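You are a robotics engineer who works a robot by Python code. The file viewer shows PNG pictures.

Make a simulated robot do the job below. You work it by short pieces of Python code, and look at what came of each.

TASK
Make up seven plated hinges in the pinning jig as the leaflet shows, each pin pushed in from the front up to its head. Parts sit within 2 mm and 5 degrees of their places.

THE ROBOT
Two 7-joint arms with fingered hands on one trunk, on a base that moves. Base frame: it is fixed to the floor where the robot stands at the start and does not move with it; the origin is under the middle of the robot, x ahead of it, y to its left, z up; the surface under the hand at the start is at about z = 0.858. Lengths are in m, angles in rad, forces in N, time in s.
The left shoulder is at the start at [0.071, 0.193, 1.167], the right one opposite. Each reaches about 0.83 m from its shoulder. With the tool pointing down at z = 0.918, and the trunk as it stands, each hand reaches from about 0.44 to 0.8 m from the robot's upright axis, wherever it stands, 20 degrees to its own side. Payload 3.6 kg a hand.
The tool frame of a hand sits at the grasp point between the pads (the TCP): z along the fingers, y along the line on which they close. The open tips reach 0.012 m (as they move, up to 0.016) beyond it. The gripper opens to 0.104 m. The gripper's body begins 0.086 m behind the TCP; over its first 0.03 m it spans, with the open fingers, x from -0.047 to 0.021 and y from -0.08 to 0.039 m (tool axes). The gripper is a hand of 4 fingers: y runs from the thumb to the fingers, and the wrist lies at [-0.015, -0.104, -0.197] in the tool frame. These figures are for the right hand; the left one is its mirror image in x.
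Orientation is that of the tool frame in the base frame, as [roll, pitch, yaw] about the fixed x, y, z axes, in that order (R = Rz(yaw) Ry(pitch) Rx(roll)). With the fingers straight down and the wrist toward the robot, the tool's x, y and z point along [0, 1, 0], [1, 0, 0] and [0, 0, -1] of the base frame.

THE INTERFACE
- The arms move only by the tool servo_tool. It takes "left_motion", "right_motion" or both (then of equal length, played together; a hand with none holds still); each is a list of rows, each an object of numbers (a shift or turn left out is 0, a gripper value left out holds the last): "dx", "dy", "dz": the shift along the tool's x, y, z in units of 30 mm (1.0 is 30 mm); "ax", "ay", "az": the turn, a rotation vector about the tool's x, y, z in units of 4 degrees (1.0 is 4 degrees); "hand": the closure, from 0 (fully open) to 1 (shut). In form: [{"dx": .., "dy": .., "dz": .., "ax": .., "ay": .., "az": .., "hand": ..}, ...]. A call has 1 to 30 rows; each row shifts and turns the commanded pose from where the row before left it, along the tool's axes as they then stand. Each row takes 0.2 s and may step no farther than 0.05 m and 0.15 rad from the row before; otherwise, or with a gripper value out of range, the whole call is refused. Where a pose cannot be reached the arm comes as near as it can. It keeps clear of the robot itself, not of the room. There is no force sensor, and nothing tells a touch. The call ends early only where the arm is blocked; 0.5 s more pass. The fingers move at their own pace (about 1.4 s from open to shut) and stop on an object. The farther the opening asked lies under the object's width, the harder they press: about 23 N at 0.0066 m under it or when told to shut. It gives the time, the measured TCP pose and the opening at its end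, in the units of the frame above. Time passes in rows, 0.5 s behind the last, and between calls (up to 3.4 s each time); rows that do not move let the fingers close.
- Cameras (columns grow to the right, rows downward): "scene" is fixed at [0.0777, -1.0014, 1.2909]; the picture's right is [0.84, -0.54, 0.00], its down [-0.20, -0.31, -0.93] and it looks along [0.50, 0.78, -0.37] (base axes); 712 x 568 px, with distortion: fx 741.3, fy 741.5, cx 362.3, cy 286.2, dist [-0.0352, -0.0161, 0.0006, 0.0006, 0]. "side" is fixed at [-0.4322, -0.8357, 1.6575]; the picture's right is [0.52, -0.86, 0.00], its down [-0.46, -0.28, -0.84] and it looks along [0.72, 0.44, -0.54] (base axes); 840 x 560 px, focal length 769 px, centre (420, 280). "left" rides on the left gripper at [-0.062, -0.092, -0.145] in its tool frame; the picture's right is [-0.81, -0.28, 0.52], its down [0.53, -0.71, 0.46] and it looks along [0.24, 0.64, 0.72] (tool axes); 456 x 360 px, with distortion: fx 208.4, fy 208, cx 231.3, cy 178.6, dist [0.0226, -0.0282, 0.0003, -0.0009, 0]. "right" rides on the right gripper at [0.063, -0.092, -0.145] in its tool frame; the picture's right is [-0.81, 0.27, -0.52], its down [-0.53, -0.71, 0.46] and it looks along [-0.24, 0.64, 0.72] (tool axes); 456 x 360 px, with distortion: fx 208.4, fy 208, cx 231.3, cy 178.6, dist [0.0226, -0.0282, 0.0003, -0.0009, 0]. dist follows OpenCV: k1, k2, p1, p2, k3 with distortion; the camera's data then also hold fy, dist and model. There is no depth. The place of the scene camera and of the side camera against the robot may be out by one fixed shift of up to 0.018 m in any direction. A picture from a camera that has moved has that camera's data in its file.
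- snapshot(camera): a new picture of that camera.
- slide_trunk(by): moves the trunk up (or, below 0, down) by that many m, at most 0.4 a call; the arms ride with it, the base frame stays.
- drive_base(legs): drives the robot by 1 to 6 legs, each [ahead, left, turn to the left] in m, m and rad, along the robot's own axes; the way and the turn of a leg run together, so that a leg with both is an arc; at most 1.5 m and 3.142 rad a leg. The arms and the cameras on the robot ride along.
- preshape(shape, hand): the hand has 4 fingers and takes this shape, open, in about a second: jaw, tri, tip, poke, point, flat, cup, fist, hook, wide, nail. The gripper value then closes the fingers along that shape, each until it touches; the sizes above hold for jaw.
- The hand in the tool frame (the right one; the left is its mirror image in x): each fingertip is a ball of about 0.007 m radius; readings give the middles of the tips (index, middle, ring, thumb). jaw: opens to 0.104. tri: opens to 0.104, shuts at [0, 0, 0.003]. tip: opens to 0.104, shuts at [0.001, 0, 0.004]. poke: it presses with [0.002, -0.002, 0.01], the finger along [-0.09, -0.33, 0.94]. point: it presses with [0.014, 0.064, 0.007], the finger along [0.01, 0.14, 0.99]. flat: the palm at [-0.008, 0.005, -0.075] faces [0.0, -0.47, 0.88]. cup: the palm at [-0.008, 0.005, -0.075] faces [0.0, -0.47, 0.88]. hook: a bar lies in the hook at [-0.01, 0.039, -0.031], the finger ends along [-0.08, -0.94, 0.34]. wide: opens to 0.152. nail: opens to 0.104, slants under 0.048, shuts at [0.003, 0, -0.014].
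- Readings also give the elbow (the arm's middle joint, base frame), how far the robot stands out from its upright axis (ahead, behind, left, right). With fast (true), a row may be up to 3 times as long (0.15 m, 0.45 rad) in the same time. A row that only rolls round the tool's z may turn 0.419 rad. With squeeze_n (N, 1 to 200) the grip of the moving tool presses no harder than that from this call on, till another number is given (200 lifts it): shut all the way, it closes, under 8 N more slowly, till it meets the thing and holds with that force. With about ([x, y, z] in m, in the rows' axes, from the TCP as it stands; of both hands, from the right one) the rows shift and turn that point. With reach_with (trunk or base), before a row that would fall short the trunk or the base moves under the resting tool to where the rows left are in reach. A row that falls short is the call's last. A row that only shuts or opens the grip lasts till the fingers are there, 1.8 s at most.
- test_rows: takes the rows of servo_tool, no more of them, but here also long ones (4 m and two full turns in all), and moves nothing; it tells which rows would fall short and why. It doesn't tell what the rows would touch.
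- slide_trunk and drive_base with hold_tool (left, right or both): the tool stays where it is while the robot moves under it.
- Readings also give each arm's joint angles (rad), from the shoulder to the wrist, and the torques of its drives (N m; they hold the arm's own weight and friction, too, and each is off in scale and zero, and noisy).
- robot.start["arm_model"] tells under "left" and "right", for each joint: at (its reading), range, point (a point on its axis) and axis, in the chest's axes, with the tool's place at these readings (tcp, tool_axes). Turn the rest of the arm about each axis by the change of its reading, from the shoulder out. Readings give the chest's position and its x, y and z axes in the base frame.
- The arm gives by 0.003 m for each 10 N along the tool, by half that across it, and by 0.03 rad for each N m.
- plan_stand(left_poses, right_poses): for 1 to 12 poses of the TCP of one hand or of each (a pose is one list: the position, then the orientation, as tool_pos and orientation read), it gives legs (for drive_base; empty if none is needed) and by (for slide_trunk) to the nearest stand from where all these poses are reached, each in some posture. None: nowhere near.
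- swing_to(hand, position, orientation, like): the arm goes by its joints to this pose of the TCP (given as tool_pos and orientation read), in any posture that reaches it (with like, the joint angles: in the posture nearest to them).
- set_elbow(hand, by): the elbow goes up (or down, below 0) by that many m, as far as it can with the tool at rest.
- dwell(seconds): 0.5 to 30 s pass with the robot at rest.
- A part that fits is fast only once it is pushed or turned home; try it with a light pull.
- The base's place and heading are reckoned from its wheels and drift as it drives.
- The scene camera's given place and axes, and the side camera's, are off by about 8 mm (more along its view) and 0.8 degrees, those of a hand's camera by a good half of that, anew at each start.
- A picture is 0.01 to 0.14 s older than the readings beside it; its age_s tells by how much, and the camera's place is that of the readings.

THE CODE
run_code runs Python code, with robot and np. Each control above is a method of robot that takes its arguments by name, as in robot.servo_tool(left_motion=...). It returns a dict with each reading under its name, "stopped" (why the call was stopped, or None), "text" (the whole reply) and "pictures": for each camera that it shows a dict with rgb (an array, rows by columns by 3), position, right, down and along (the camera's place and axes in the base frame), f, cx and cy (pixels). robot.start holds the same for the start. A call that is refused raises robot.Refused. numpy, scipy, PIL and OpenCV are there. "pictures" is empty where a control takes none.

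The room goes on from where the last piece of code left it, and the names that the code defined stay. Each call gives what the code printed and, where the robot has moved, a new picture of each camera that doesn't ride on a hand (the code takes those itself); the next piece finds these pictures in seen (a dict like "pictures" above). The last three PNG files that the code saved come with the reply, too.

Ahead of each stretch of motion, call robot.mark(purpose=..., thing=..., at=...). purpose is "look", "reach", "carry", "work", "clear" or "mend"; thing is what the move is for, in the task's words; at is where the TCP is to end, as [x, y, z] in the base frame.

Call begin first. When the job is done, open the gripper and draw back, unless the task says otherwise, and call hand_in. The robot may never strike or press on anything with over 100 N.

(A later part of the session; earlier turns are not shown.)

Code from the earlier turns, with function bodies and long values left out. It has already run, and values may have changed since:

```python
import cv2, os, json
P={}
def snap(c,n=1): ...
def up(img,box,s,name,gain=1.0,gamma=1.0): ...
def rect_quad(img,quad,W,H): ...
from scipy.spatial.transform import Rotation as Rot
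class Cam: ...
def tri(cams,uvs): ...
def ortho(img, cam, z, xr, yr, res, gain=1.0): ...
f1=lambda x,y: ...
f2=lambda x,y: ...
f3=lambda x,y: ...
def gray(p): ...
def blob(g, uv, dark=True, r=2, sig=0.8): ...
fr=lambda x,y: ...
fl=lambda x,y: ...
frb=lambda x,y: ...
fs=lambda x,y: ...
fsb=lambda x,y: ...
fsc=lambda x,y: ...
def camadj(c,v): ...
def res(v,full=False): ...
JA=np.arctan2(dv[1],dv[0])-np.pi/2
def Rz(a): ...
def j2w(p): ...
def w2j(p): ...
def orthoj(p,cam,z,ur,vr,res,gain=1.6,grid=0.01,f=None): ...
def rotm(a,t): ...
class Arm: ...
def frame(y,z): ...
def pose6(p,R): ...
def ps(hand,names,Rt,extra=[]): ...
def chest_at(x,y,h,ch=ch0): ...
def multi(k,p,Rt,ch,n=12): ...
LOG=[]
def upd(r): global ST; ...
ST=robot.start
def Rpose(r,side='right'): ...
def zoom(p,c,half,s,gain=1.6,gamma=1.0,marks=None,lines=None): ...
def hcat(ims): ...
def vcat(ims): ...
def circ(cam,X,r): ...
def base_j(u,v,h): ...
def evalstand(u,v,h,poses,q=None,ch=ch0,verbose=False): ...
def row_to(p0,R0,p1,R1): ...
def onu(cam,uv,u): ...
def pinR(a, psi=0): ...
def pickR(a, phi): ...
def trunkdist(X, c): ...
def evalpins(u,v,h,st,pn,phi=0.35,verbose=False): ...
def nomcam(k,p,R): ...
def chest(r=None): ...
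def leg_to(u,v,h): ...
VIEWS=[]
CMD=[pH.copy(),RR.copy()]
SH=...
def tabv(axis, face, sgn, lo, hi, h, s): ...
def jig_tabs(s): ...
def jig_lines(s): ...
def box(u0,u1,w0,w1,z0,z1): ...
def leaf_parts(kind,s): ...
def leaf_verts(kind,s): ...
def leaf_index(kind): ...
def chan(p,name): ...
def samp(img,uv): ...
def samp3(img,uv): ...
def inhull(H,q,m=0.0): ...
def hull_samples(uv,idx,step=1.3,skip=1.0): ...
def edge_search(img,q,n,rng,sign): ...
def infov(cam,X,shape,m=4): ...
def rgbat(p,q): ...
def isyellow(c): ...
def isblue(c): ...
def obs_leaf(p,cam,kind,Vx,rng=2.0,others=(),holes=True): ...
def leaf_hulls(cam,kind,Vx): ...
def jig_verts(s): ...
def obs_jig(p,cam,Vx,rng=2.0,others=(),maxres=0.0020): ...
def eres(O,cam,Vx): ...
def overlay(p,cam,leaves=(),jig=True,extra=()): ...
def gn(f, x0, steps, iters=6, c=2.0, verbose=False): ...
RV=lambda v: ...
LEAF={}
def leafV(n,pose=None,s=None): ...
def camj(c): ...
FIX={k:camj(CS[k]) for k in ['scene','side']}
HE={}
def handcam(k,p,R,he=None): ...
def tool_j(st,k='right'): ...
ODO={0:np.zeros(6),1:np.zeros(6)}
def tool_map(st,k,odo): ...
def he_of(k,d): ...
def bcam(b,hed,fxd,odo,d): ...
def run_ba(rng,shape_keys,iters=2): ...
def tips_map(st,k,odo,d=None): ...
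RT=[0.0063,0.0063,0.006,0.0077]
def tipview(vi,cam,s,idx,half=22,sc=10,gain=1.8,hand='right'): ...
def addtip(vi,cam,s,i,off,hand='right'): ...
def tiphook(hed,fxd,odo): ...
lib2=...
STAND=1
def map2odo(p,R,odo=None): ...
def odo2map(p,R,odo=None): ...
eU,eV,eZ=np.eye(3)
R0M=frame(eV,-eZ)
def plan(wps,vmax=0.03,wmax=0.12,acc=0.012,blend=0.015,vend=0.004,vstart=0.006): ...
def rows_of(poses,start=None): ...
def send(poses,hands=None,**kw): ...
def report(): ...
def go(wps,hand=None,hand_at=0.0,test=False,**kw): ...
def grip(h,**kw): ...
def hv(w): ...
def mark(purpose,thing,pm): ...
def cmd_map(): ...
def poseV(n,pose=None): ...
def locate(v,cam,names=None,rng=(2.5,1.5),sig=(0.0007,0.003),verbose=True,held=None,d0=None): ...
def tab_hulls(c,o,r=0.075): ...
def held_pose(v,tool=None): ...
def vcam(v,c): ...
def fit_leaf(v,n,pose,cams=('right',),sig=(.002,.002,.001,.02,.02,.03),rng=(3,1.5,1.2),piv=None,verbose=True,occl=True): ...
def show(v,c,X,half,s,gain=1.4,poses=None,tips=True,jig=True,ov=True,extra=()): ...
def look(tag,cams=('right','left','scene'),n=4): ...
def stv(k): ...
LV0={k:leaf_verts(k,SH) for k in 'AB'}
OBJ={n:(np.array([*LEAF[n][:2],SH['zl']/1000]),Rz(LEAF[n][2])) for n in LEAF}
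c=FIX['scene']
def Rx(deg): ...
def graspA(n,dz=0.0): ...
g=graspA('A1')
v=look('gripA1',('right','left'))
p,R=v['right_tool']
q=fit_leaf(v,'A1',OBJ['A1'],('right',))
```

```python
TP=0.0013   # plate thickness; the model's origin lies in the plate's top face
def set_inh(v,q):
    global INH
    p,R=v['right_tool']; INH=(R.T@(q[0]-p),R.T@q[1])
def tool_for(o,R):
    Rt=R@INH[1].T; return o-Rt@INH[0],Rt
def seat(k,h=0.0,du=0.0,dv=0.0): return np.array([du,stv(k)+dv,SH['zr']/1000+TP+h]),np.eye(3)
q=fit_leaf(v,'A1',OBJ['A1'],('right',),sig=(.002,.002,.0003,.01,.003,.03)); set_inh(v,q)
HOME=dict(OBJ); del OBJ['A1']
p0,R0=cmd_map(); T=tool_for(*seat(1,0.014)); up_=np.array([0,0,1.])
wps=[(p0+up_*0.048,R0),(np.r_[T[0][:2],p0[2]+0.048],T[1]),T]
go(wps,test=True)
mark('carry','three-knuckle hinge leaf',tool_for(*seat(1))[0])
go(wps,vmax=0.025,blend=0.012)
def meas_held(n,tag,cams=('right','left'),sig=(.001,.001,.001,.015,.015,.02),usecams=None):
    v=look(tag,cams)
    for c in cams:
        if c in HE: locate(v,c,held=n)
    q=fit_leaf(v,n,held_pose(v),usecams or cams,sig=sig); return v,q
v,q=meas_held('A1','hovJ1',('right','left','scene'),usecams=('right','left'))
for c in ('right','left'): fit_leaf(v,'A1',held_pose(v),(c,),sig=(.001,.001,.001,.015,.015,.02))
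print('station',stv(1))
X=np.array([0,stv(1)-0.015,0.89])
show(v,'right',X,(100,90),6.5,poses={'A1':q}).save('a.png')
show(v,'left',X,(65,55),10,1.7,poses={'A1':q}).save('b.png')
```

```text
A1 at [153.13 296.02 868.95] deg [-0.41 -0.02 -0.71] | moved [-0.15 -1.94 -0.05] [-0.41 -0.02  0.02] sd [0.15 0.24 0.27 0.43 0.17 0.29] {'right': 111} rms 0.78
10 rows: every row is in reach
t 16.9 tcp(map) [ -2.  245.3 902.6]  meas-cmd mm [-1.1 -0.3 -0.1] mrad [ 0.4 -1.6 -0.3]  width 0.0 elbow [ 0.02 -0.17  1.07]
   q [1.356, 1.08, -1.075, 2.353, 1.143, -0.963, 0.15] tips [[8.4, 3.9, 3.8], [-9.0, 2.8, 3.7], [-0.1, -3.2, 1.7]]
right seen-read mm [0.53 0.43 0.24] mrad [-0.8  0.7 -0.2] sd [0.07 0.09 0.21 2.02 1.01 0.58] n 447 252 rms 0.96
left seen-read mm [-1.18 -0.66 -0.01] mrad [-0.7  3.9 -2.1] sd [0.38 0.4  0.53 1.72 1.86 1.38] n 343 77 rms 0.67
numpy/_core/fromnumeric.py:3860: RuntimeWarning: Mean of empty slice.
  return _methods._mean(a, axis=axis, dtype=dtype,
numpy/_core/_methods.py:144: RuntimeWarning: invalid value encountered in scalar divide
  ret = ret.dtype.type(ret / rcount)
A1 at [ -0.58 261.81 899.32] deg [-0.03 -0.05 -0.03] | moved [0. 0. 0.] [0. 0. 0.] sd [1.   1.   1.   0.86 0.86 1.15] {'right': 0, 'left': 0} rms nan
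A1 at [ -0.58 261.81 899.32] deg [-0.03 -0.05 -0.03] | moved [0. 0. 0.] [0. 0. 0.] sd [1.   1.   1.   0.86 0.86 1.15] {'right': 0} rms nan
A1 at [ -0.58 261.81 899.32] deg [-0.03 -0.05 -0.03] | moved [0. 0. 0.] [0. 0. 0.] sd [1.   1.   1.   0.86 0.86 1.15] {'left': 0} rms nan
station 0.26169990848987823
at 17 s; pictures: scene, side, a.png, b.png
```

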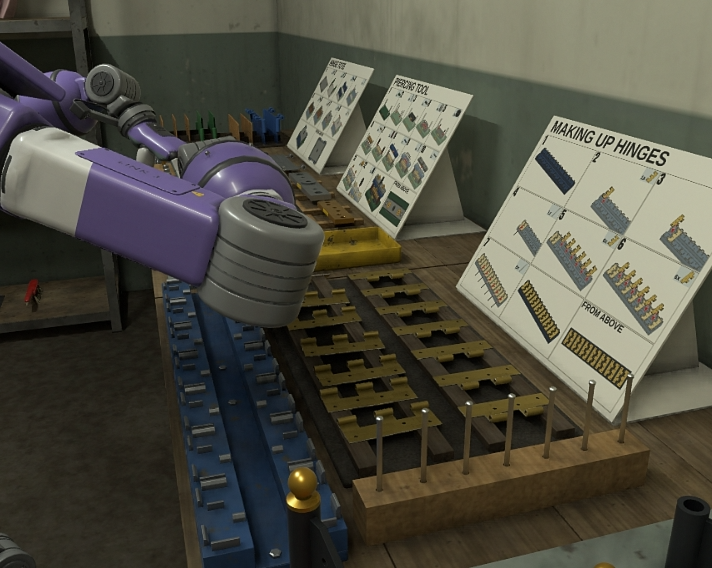

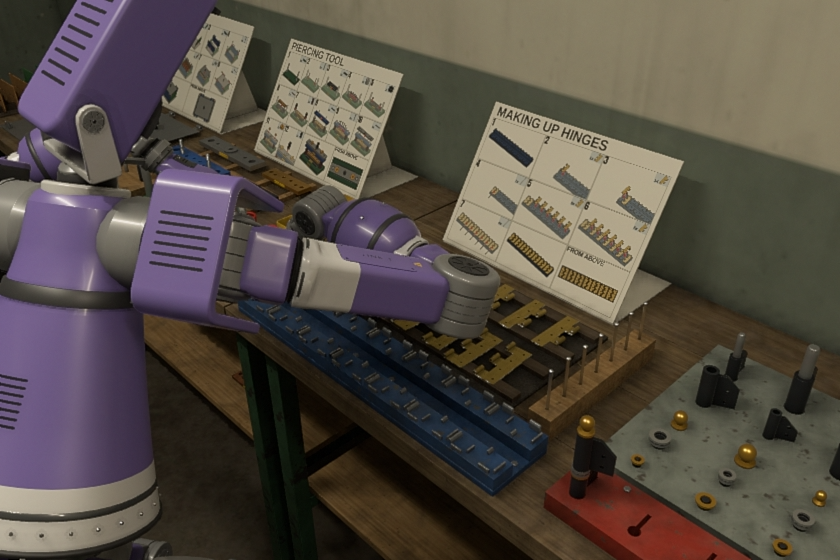

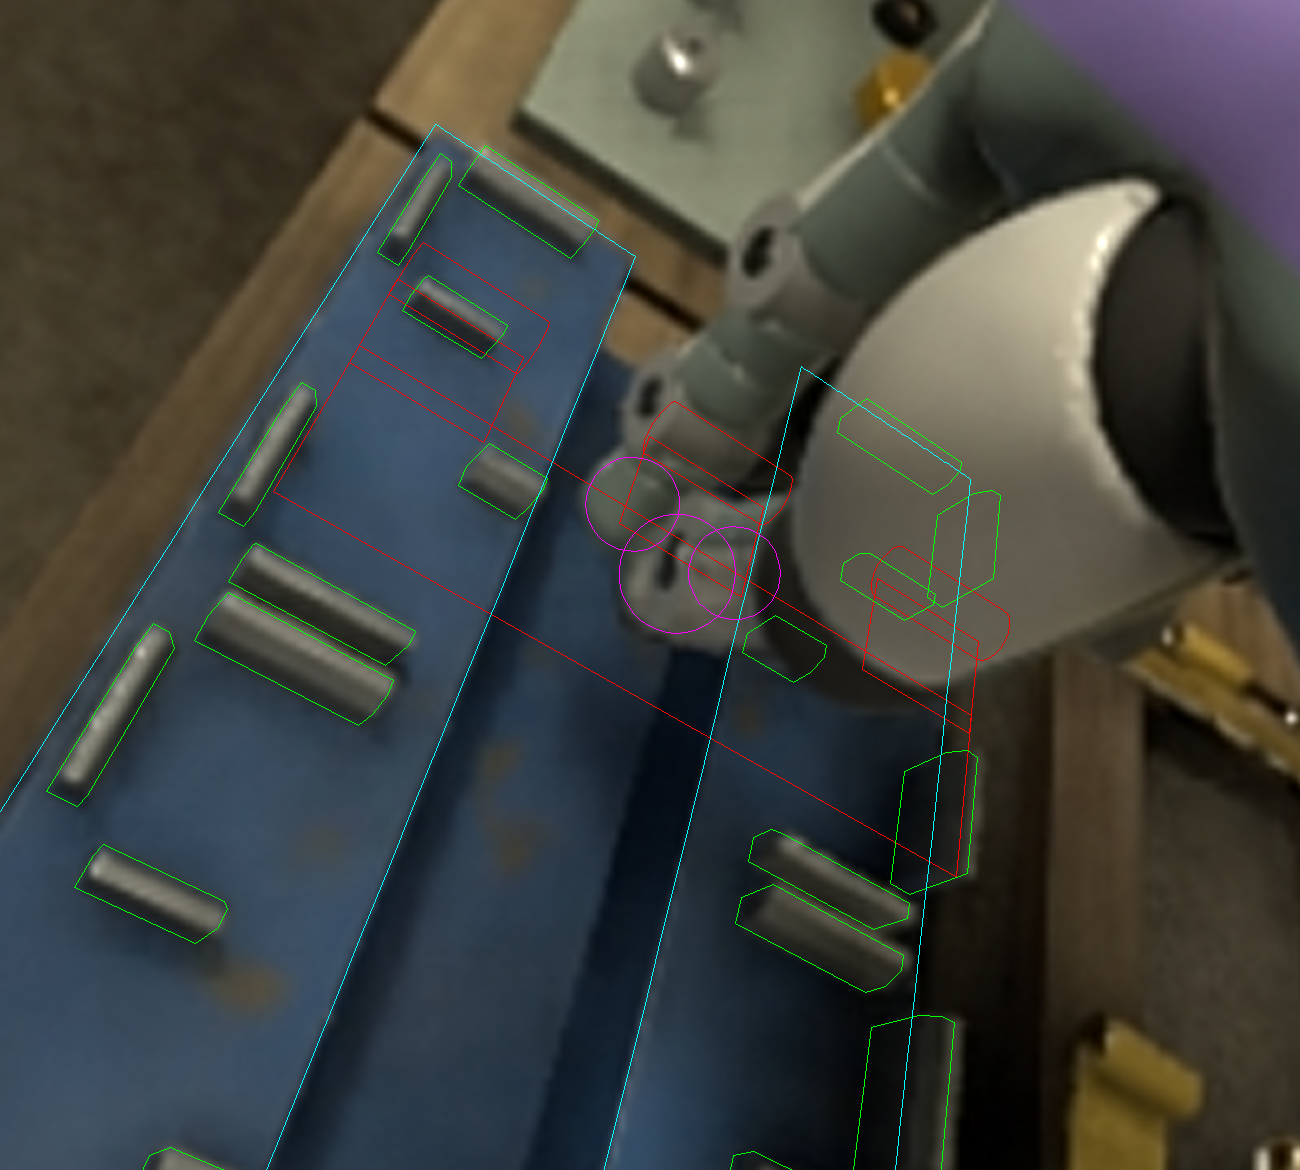

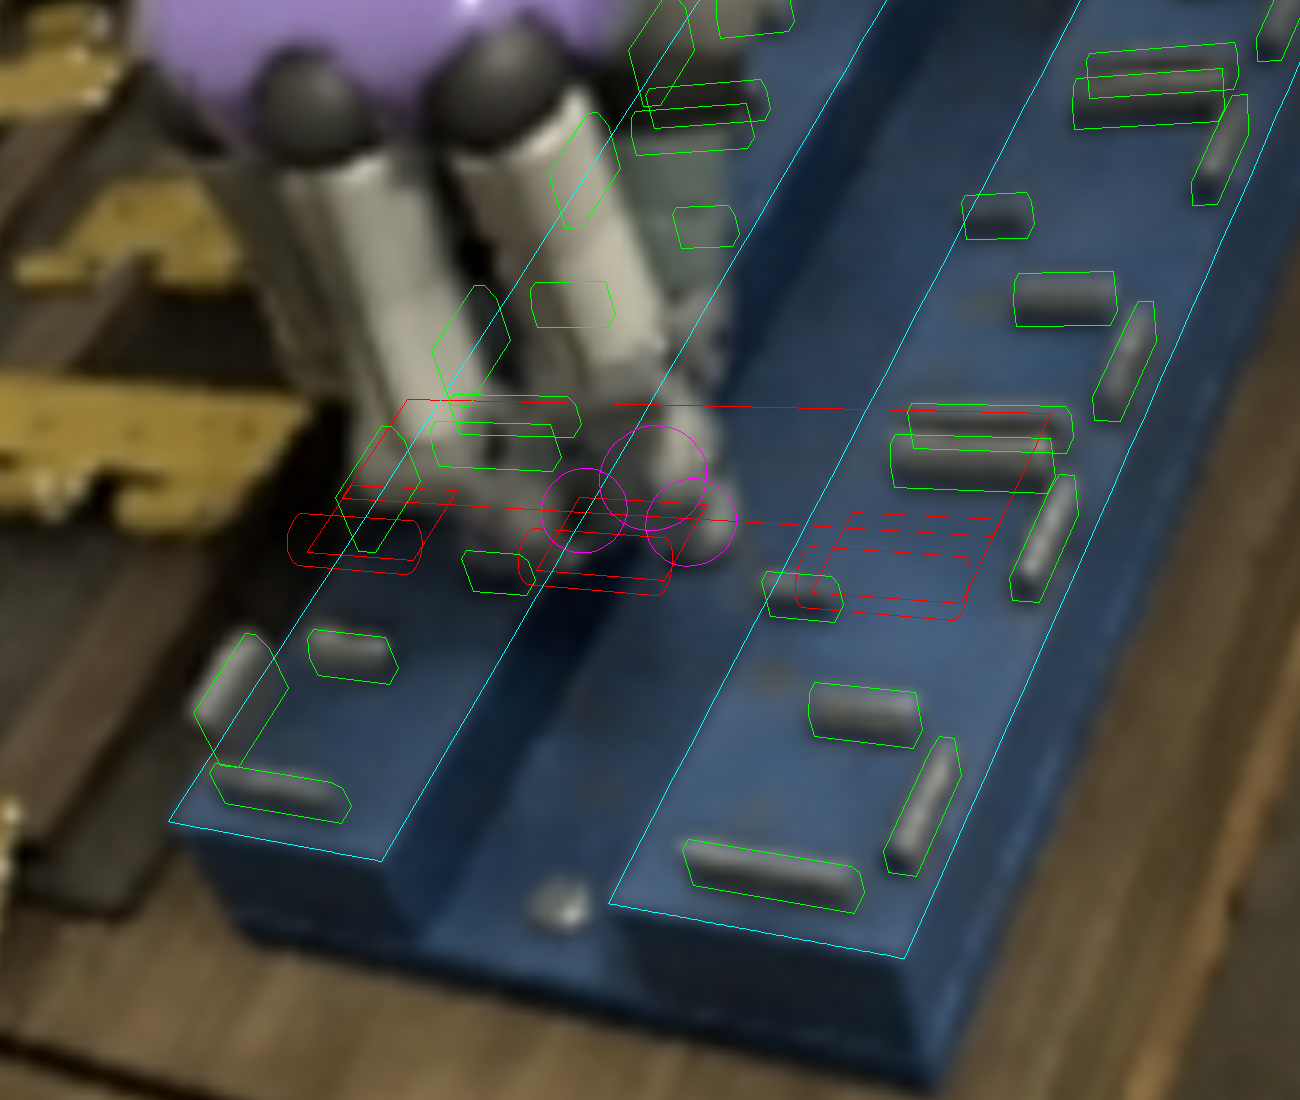

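```python
v=VIEWS[-1]
up(v['left']['rgb'],(100,60,400,330),4.5,'a.png',1.6)
up(v['right']['rgb'],(0,0,456,360),3,'b.png',1.4)
for l in LOG[-4:]: print(l['time_s'],l['right_grip_width'],l['right_fingertips'])
print(ST['text'])
```

```text
12.3 0.0475 [[0.0077, 0.0304, 0.0037], [-0.0087, 0.0314, 0.0036], [-0.0253, -0.0077, -0.0557], [0.0001, -0.0301, 0.0018]]
13.1 0.0511 [[0.0083, 0.033, 0.0043], [-0.0086, 0.0332, 0.0038], [-0.0246, -0.0071, -0.0549], [0.0005, -0.0342, 0.0029]]
14.2 0.0373 [[0.0088, 0.0251, 0.0038], [-0.0093, 0.0263, 0.0036], [-0.025, -0.0075, -0.0574], [0.0009, -0.0265, 0.003]]
16.9 0.0 [[0.0084, 0.0039, 0.0038], [-0.009, 0.0028, 0.0037], [-0.0248, -0.0054, -0.0651], [-0.0001, -0.0032, 0.0017]]
time_s: 16.9
left_tool_pos: [0.4242, 0.1504, 0.9705]
left_orientation: [2.998, 0.156, 0.571]
left_grip_width: 0.1037
left_shape: jaw
left_fingertips: [[-0.0057, 0.0581, 0.0034], [0.0107, 0.0593, 0.004], [0.0278, 0.0603, 0.0], [-0.0006, -0.0596, 0.0019]]
left_joint angles: [1.536, 0.885, -0.96, 1.936, 1.717, -1.152, -0.319]
left_joint torques: [13.64, 2.66, 7.63, 2.04, 0.39, 0.72, 0.07]
left_elbow: [0.1505, 0.4264, 1.0715]
right_tool_pos: [0.4067, -0.0282, 0.9026]
right_orientation: [3.057, 0.003, 2.889]
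right_grip_width: 0.0
right_shape: tri
right_fingertips: [[0.0084, 0.0039, 0.0038], [-0.009, 0.0028, 0.0037], [-0.0248, -0.0054, -0.0651], [-0.0001, -0.0032, 0.0017]]
right_joint angles: [1.356, 1.08, -1.075, 2.353, 1.143, -0.963, 0.15]
right_joint torques: [11.78, 2.75, 7.43, 2.46, -0.08, 0.66, -0.06]
right_elbow: [0.3251, -0.4302, 1.0653]
right joints allow a turn about the tool's z of: [0.524, -3.491]
trunk travel left (down, up): [-0.4, 0.136]
robot x, y, heading: [0.0044, -0.0471, 0.271]
stands out: [0.517, 0.26, 0.495, 0.524]
chest position: [0.0563, -0.0319, 1.1769]
chest axes: [[0.8491, 0.2353, -0.4729], [-0.267, 0.9637, 0.0], [0.4557, 0.1263, 0.8811]]
at 17 s; pictures: a.png, b.png
```

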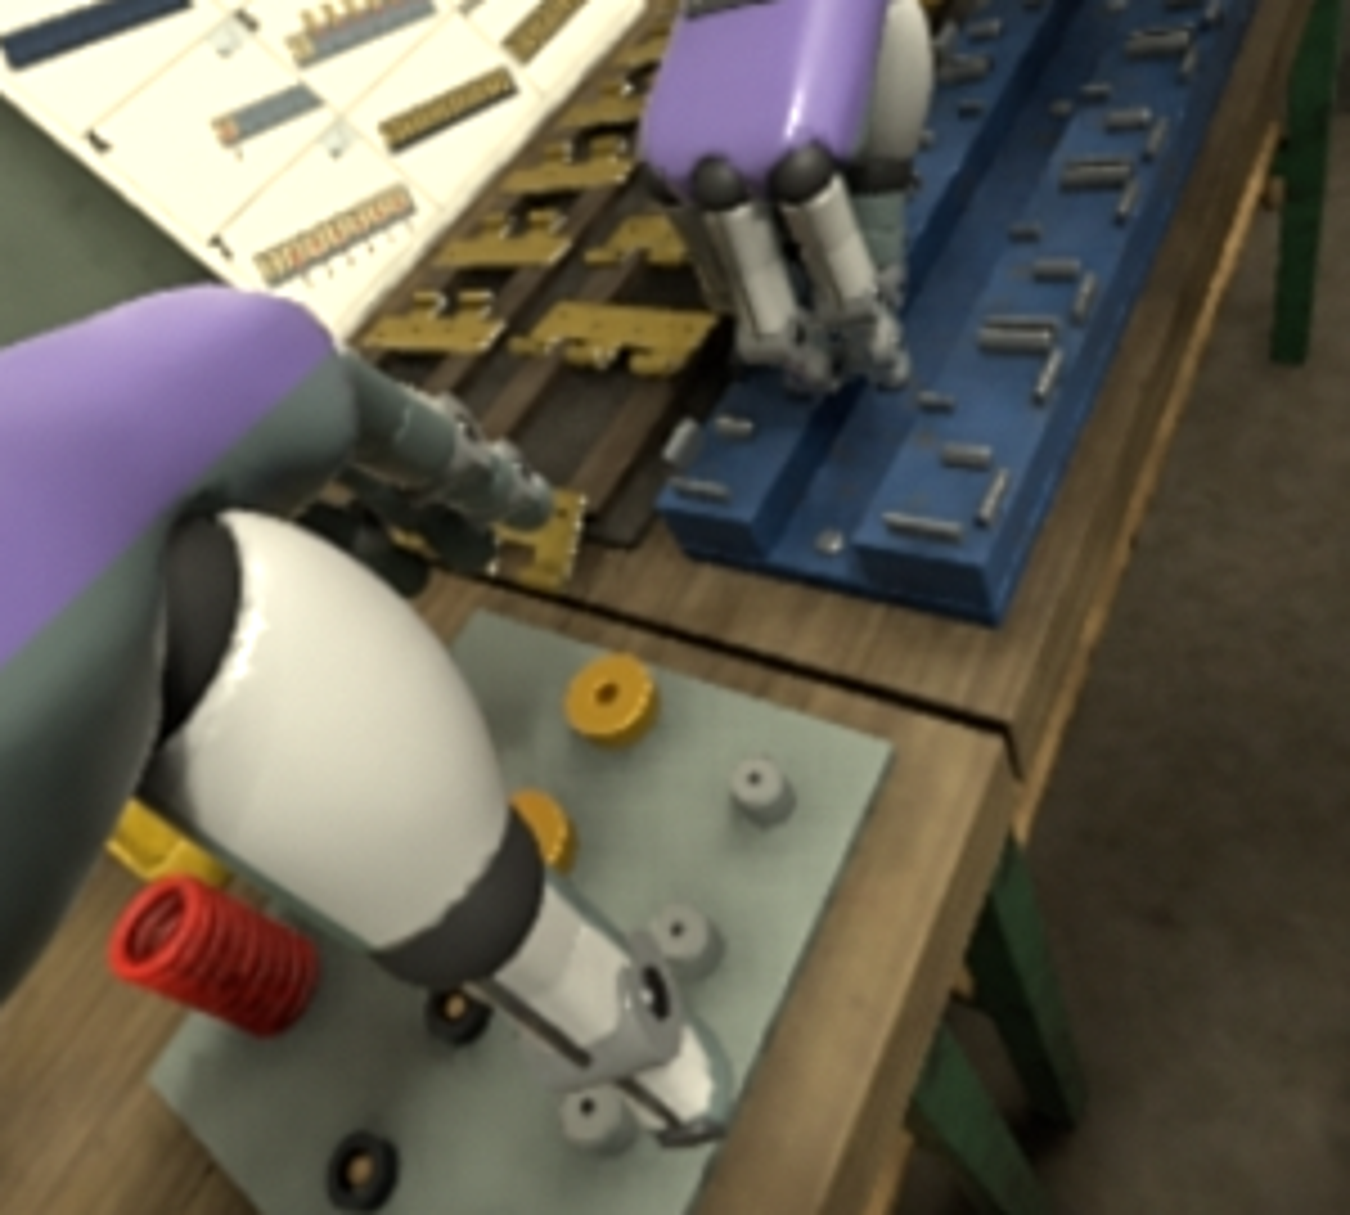

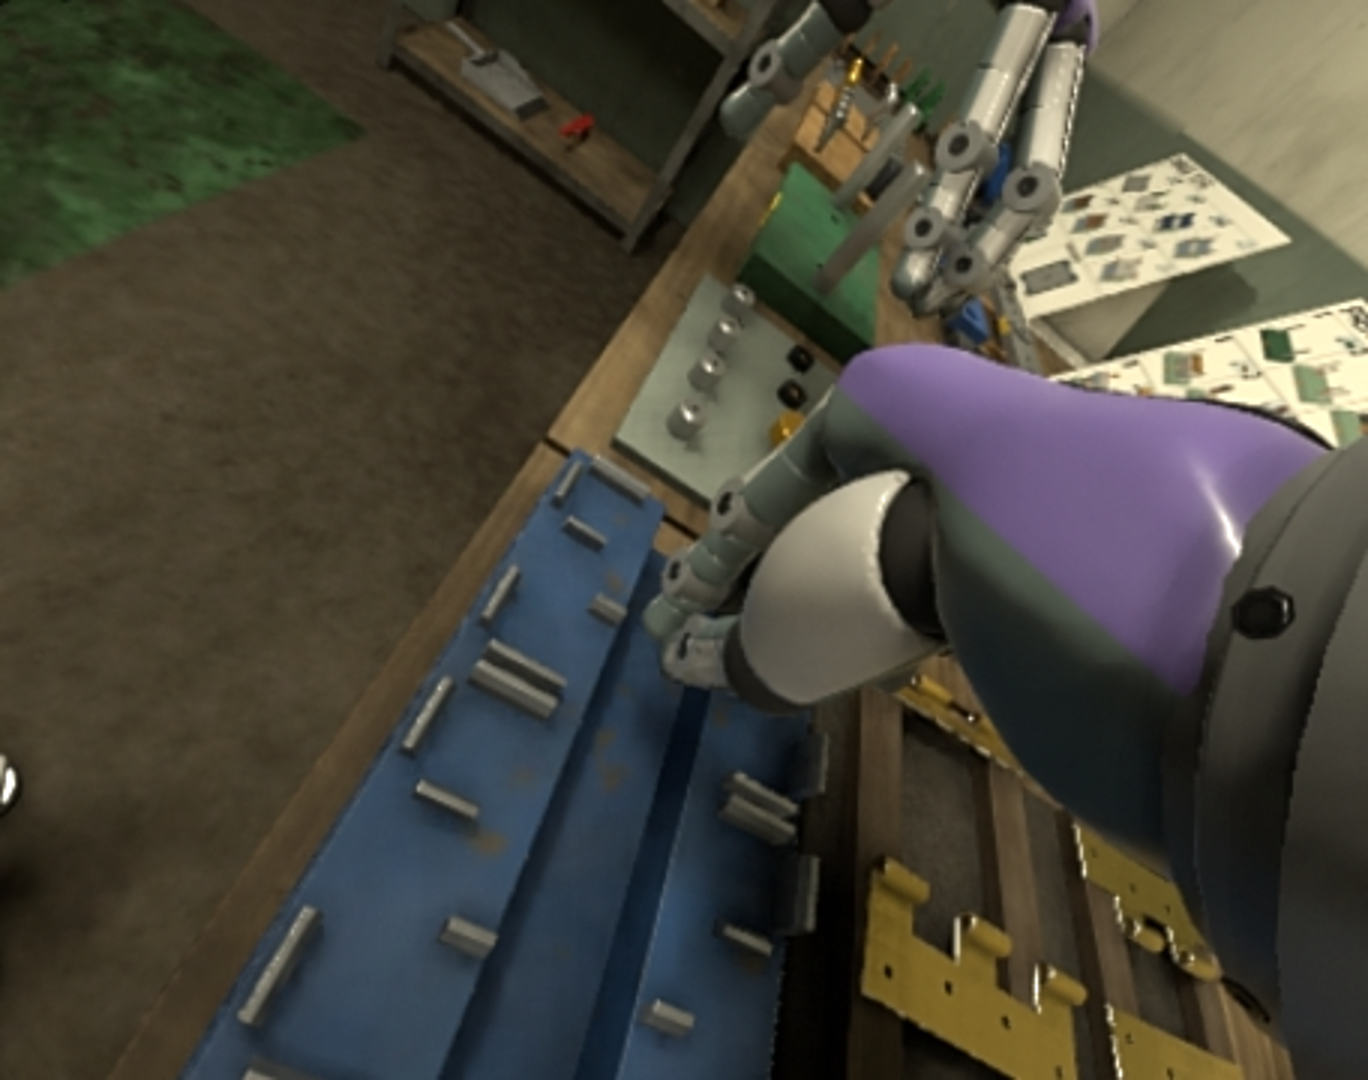

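```python
v=VIEWS[-1]; v['left']=snap('left',10); v['right']=snap('right',10)
o,R=HOME['A1']
g0=(o+np.array([0.0,0.022,-0.009]),Rx(-16))
a=show(v,'left',g0[0]+np.array([-0.01,-0.015,0]),(45,30),14,2.0,poses={'A1':g0},tips=False)
b=zoom(v['right'],(318,240),(45,30),14,2.0,lines=overlay(v['right'],vcam(v,'right'),[('A',poseV('A1',g0))],jig=False))
a.save('a.png'); b.save('b.png')
g=[x for x in VIEWS if x['tag']=='gripA1'][0]; h=[x for x in VIEWS if x['tag']=='atA1'][0]
hcat([zoom(h['right'],(232,222),(38,58),9,2.0),zoom(g['right'],(232,222),(38,58),9,2.0)]).save('c.png')
```

```text
at 17 s; pictures: a.png, b.png, c.png
```

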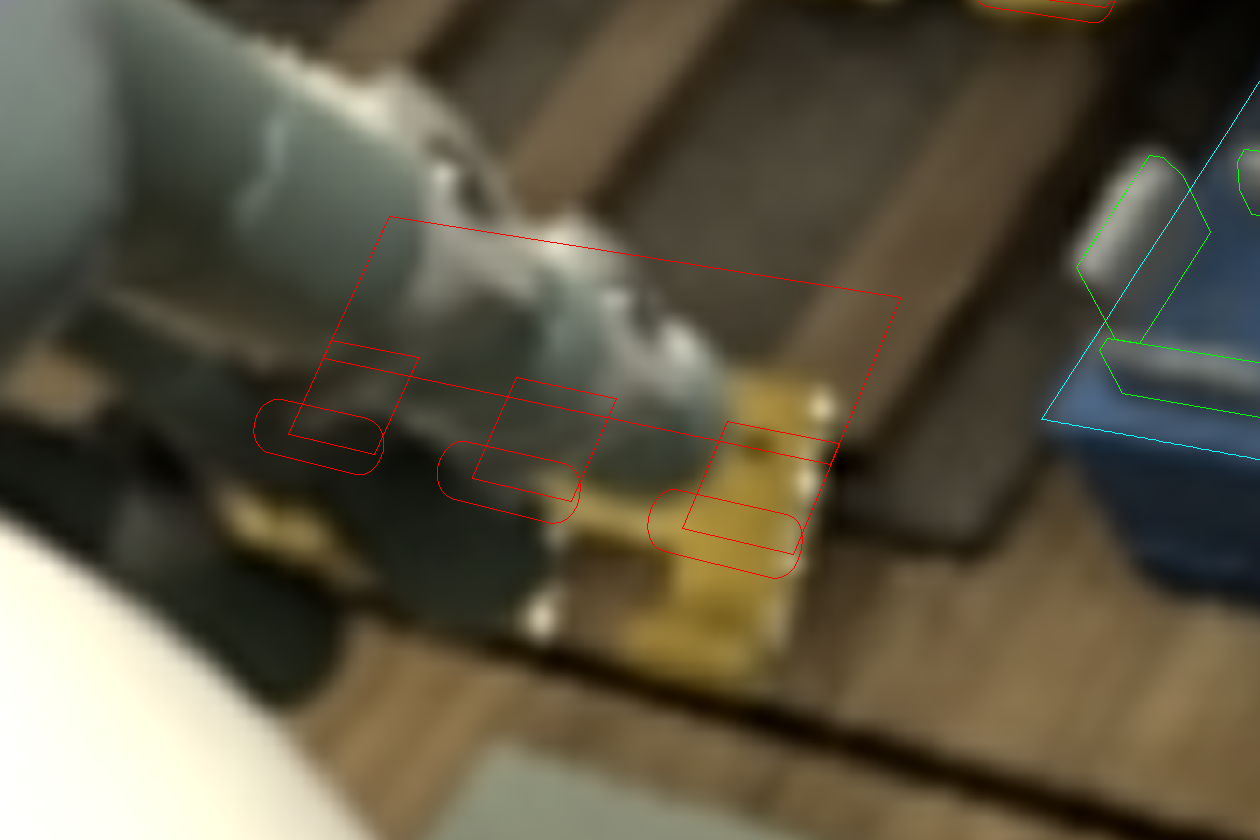

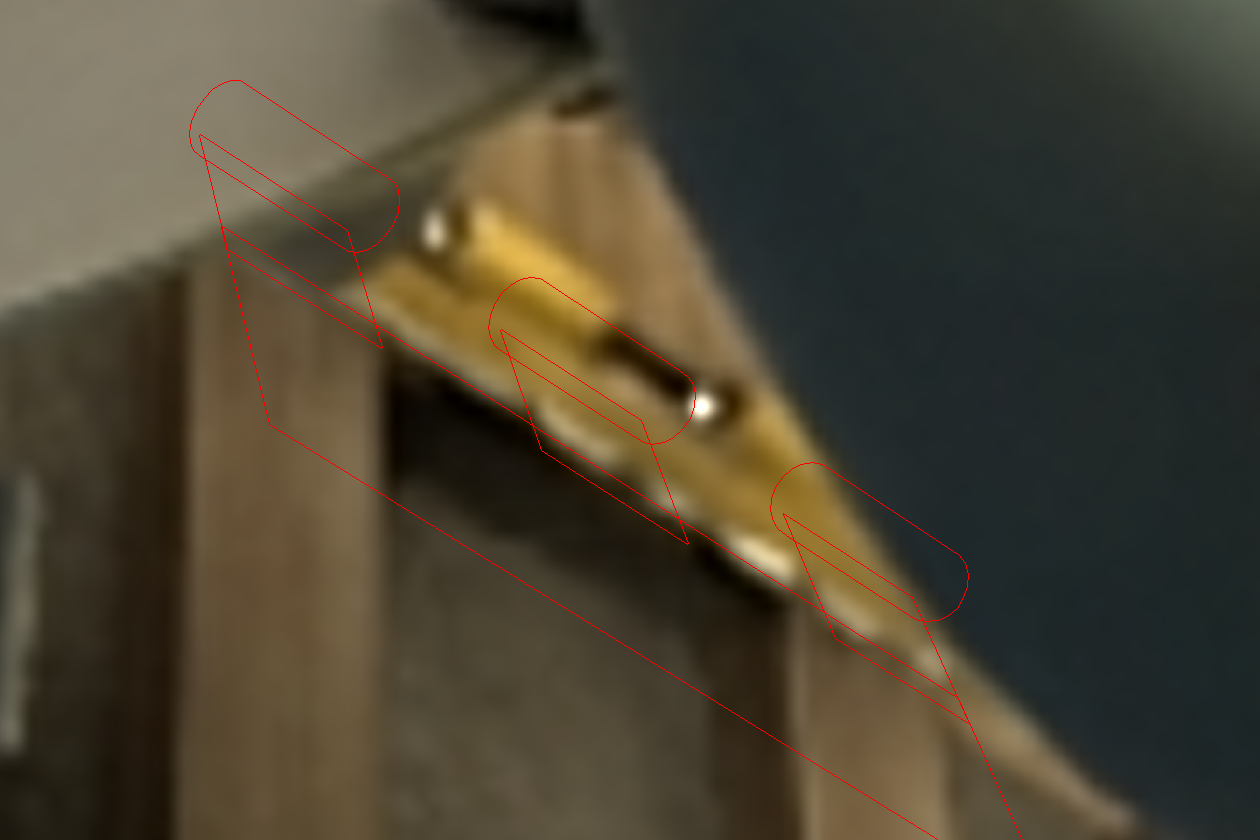

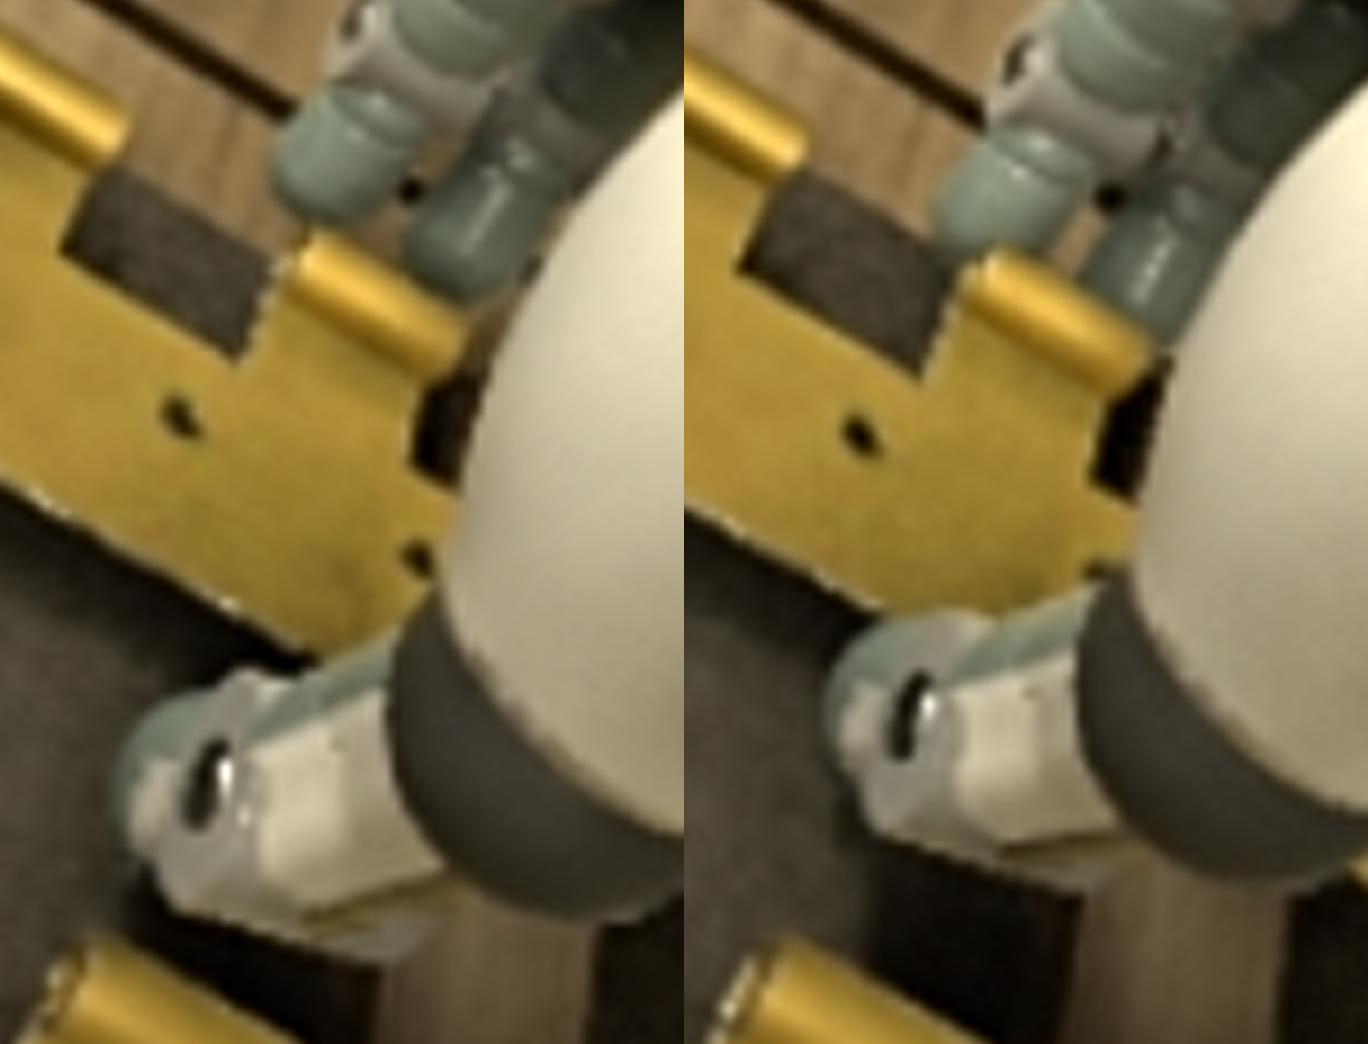

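```python
def tipview2(vi,cam,s,i,half=20,sc=16,gain=1.5,gamma=0.75,hand='right',ov=True):
    v=VIEWS[vi]; T,p,R=tips_map(v['st'],hand,ODO[s]); c=vcam({**v,'stand':s},cam)
    L=[(circ(c,T[i],RT[i]),(255,0,0))]+[(c.proj(np.array([T[i],T[i]+0.01*R[:,k]])),col) for k,col in ((1,(0,255,0)),(2,(0,128,255)))] if ov else []
    return zoom(v[cam],c.proj(T[i]),half,sc,gain,gamma,lines=L)
vcat([hcat([tipview2(1,'scene',0,3),tipview2(1,'scene',0,0)]),hcat([tipview2(0,'scene',0,3),tipview2(0,'scene',0,2)])]).save('a.png')
v=VIEWS[1]; T,p,R=tips_map(v['st'],'right',ODO[0]); c=FIX['scene']
hcat([zoom(v['scene'],c.proj(T[2]),22,15,1.8,0.75),zoom(VIEWS[2]['scene'],c.proj(tips_map(VIEWS[2]['st'],'right',ODO[1])[0][3]),22,15,1.8,0.75)]).save('b.png')
v=VIEWS[2]; T,p,R=tips_map(v['st'],'right',ODO[1])
zoom(v['scene'],c.proj((T[0]+T[3])/2+np.array([0,0,0.015])),(60,45),11,1.8,0.75).save('c.png')
```

```text
at 17 s; pictures: a.png, b.png, c.png
```

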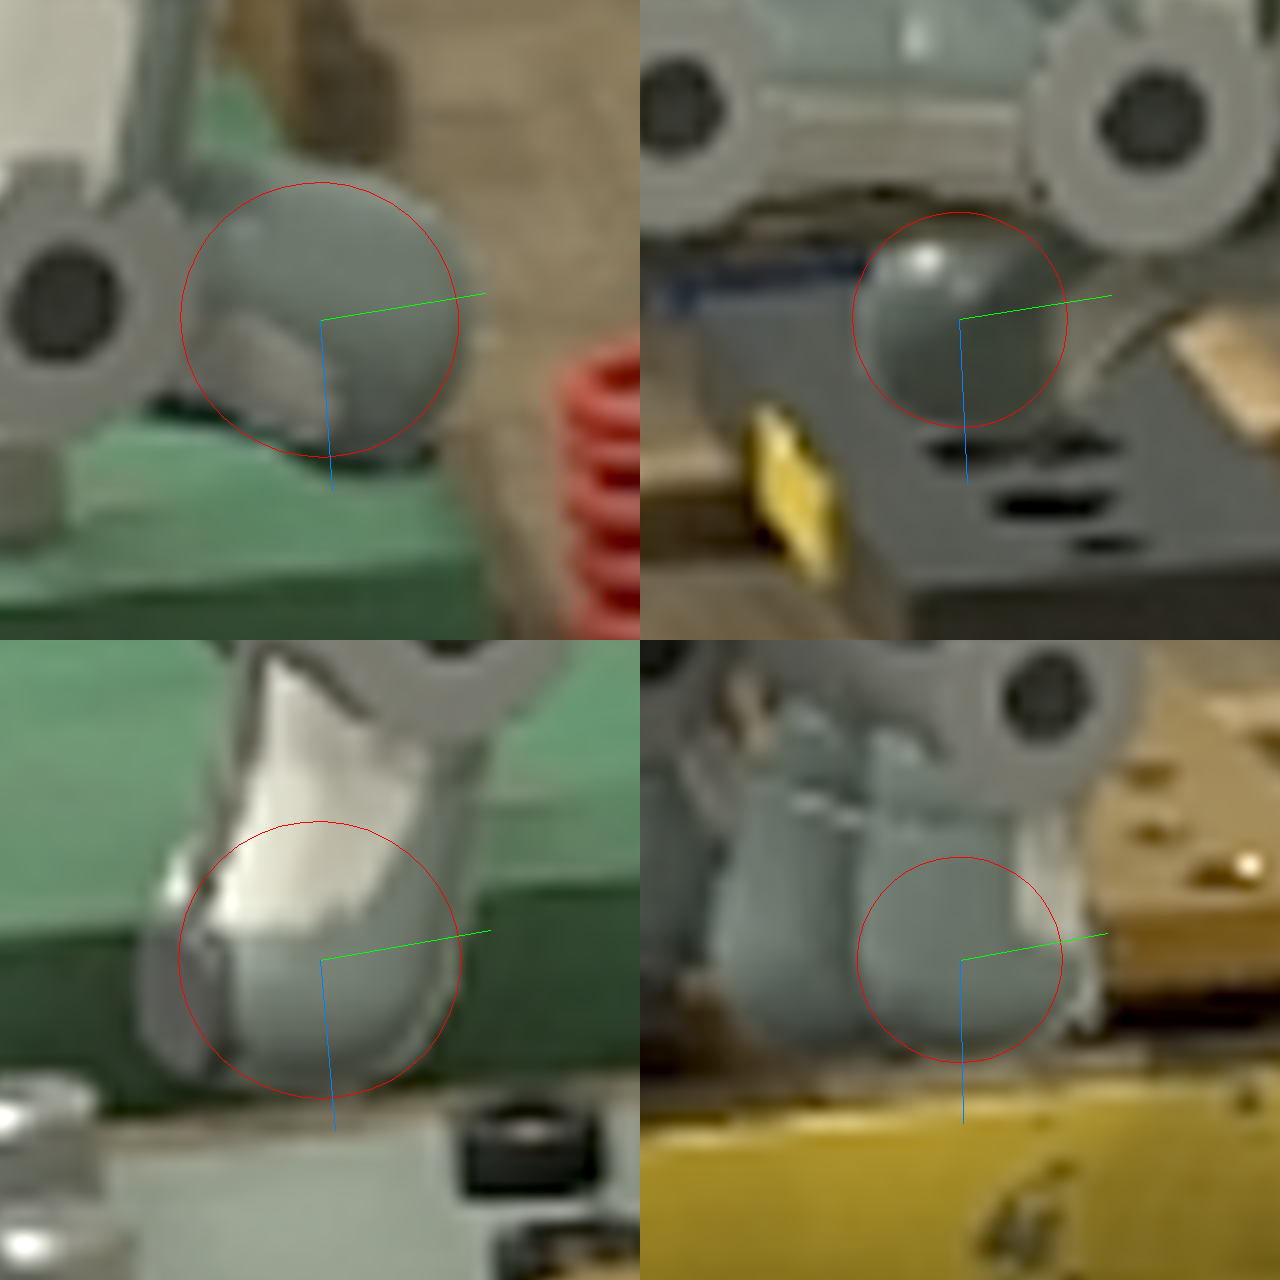

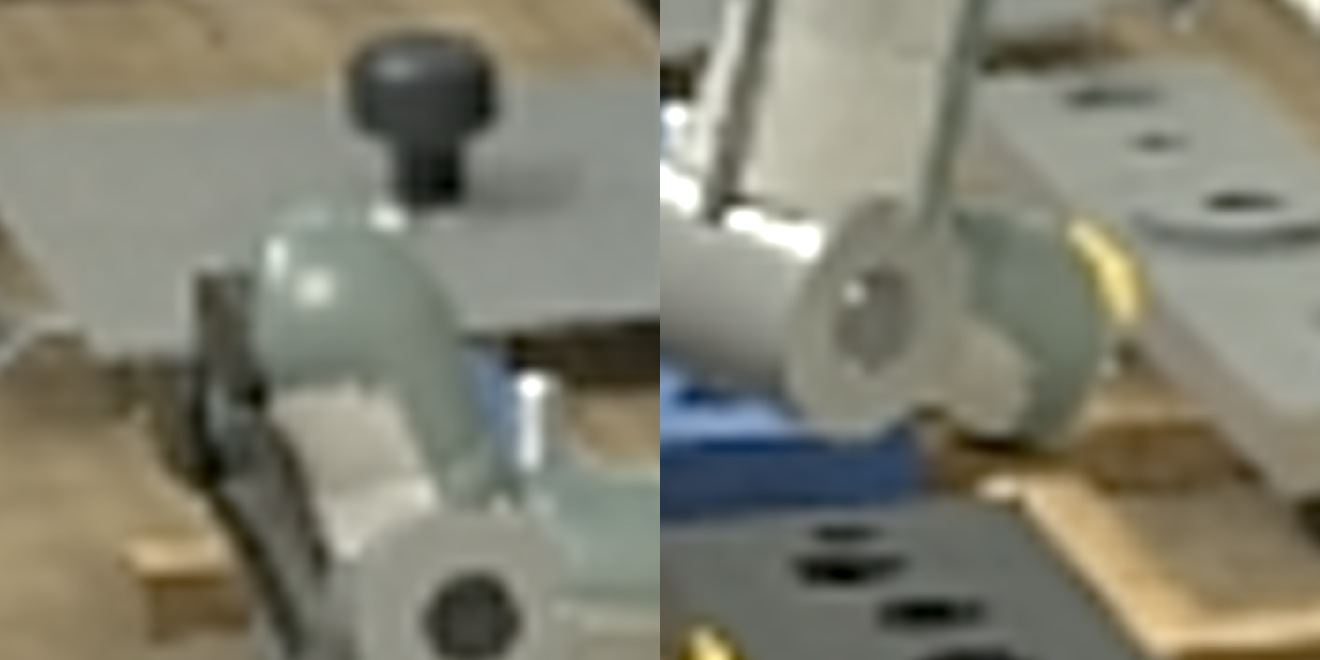

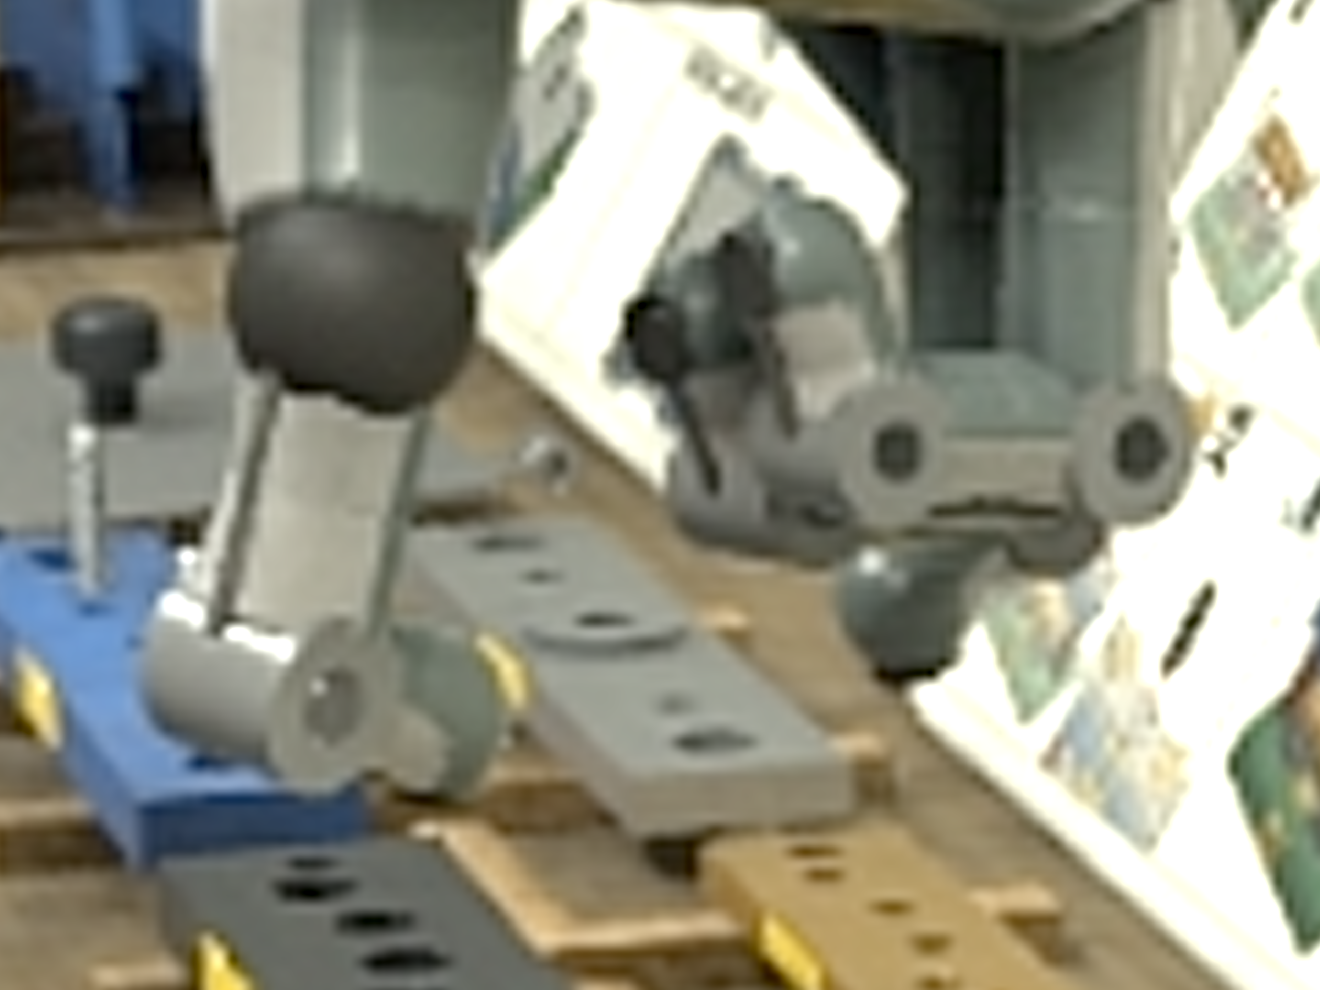

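```python
def graspA(n,dz=0.0,tilt=6.0):
    o,R=OBJ[n]; return o+R@np.array([0.0,-0.0168,0.0046+dz]),R@Rx(tilt)@R0M
mark('mend','three-knuckle hinge leaf',graspA('A2')[0])
r=upd(robot.preshape(shape='tip',hand='right')); report()
p0,R0=cmd_map(); g=graspA('A2',0.012)
wps=[(np.r_[p0[:2],0.922],R0),(np.r_[g[0][:2],0.922],g[1]),g]
go(wps,hand=hv(0.050),vmax=0.03,blend=0.012)
v=look('preA2'); locate(v,'right'); locate(v,'left')
p,R=v['right_tool']; print('tips map',np.round((np.array(ST['right_fingertips'])@R.T+p)*1000,1)); print(np.round(OBJ['A2'][0]*1000,1))
show(v,'right',g[0]+np.array([0,0.02,0]),(110,90),6).save('a.png')
show(v,'left',g[0],(50,40),12,1.7).save('b.png')
```

```text
t 17.8 tcp(map) [ -2.3 245.4 902.4]  meas-cmd mm [-1.5 -0.2 -0.3] mrad [-1.6 -1.6 -0.3]  width 94.6 elbow [ 0.02 -0.16  1.07]
   q [1.356, 1.079, -1.075, 2.353, 1.141, -0.963, 0.152] tips [[2.4, 54.4, 4.8], [-8.1, -5.7, -44.1], [0.0, -56.0, 3.1]]
t 20.4 tcp(map) [151.4 206.9 885.3]  meas-cmd mm [-0.8 -0.5 -0.4] mrad [ 0.6 -1.7  2.3]  width 49.7 elbow [ 0.02 -0.18  1.08]
   q [1.384, 1.124, -1.021, 1.857, 1.567, -0.867, -0.422] tips [[0.1, 31.6, 4.1], [-8.8, -3.9, -46.4], [0.3, -33.4, 2.7]]
right seen-read mm [0.11 1.11 0.39] mrad [ 0.8  1.7 -0. ] sd [0.05 0.05 0.08 1.39 0.75 0.46] n 469 616 rms 1.18
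left seen-read mm [-1.14 -0.68  0.13] mrad [-1.7  2.9 -1.8] sd [0.38 0.38 0.52 1.57 1.91 1.35] n 465 89 rms 0.64
tips map [[153.9 239.8 885. ]
 [159.6 198.6 931.4]
 [175.3 192.6 940.2]
 [148.7 175.2 879.5]]
[153.5 224.1 869.1]
at 20 s; pictures: scene, side, a.png, b.png
```

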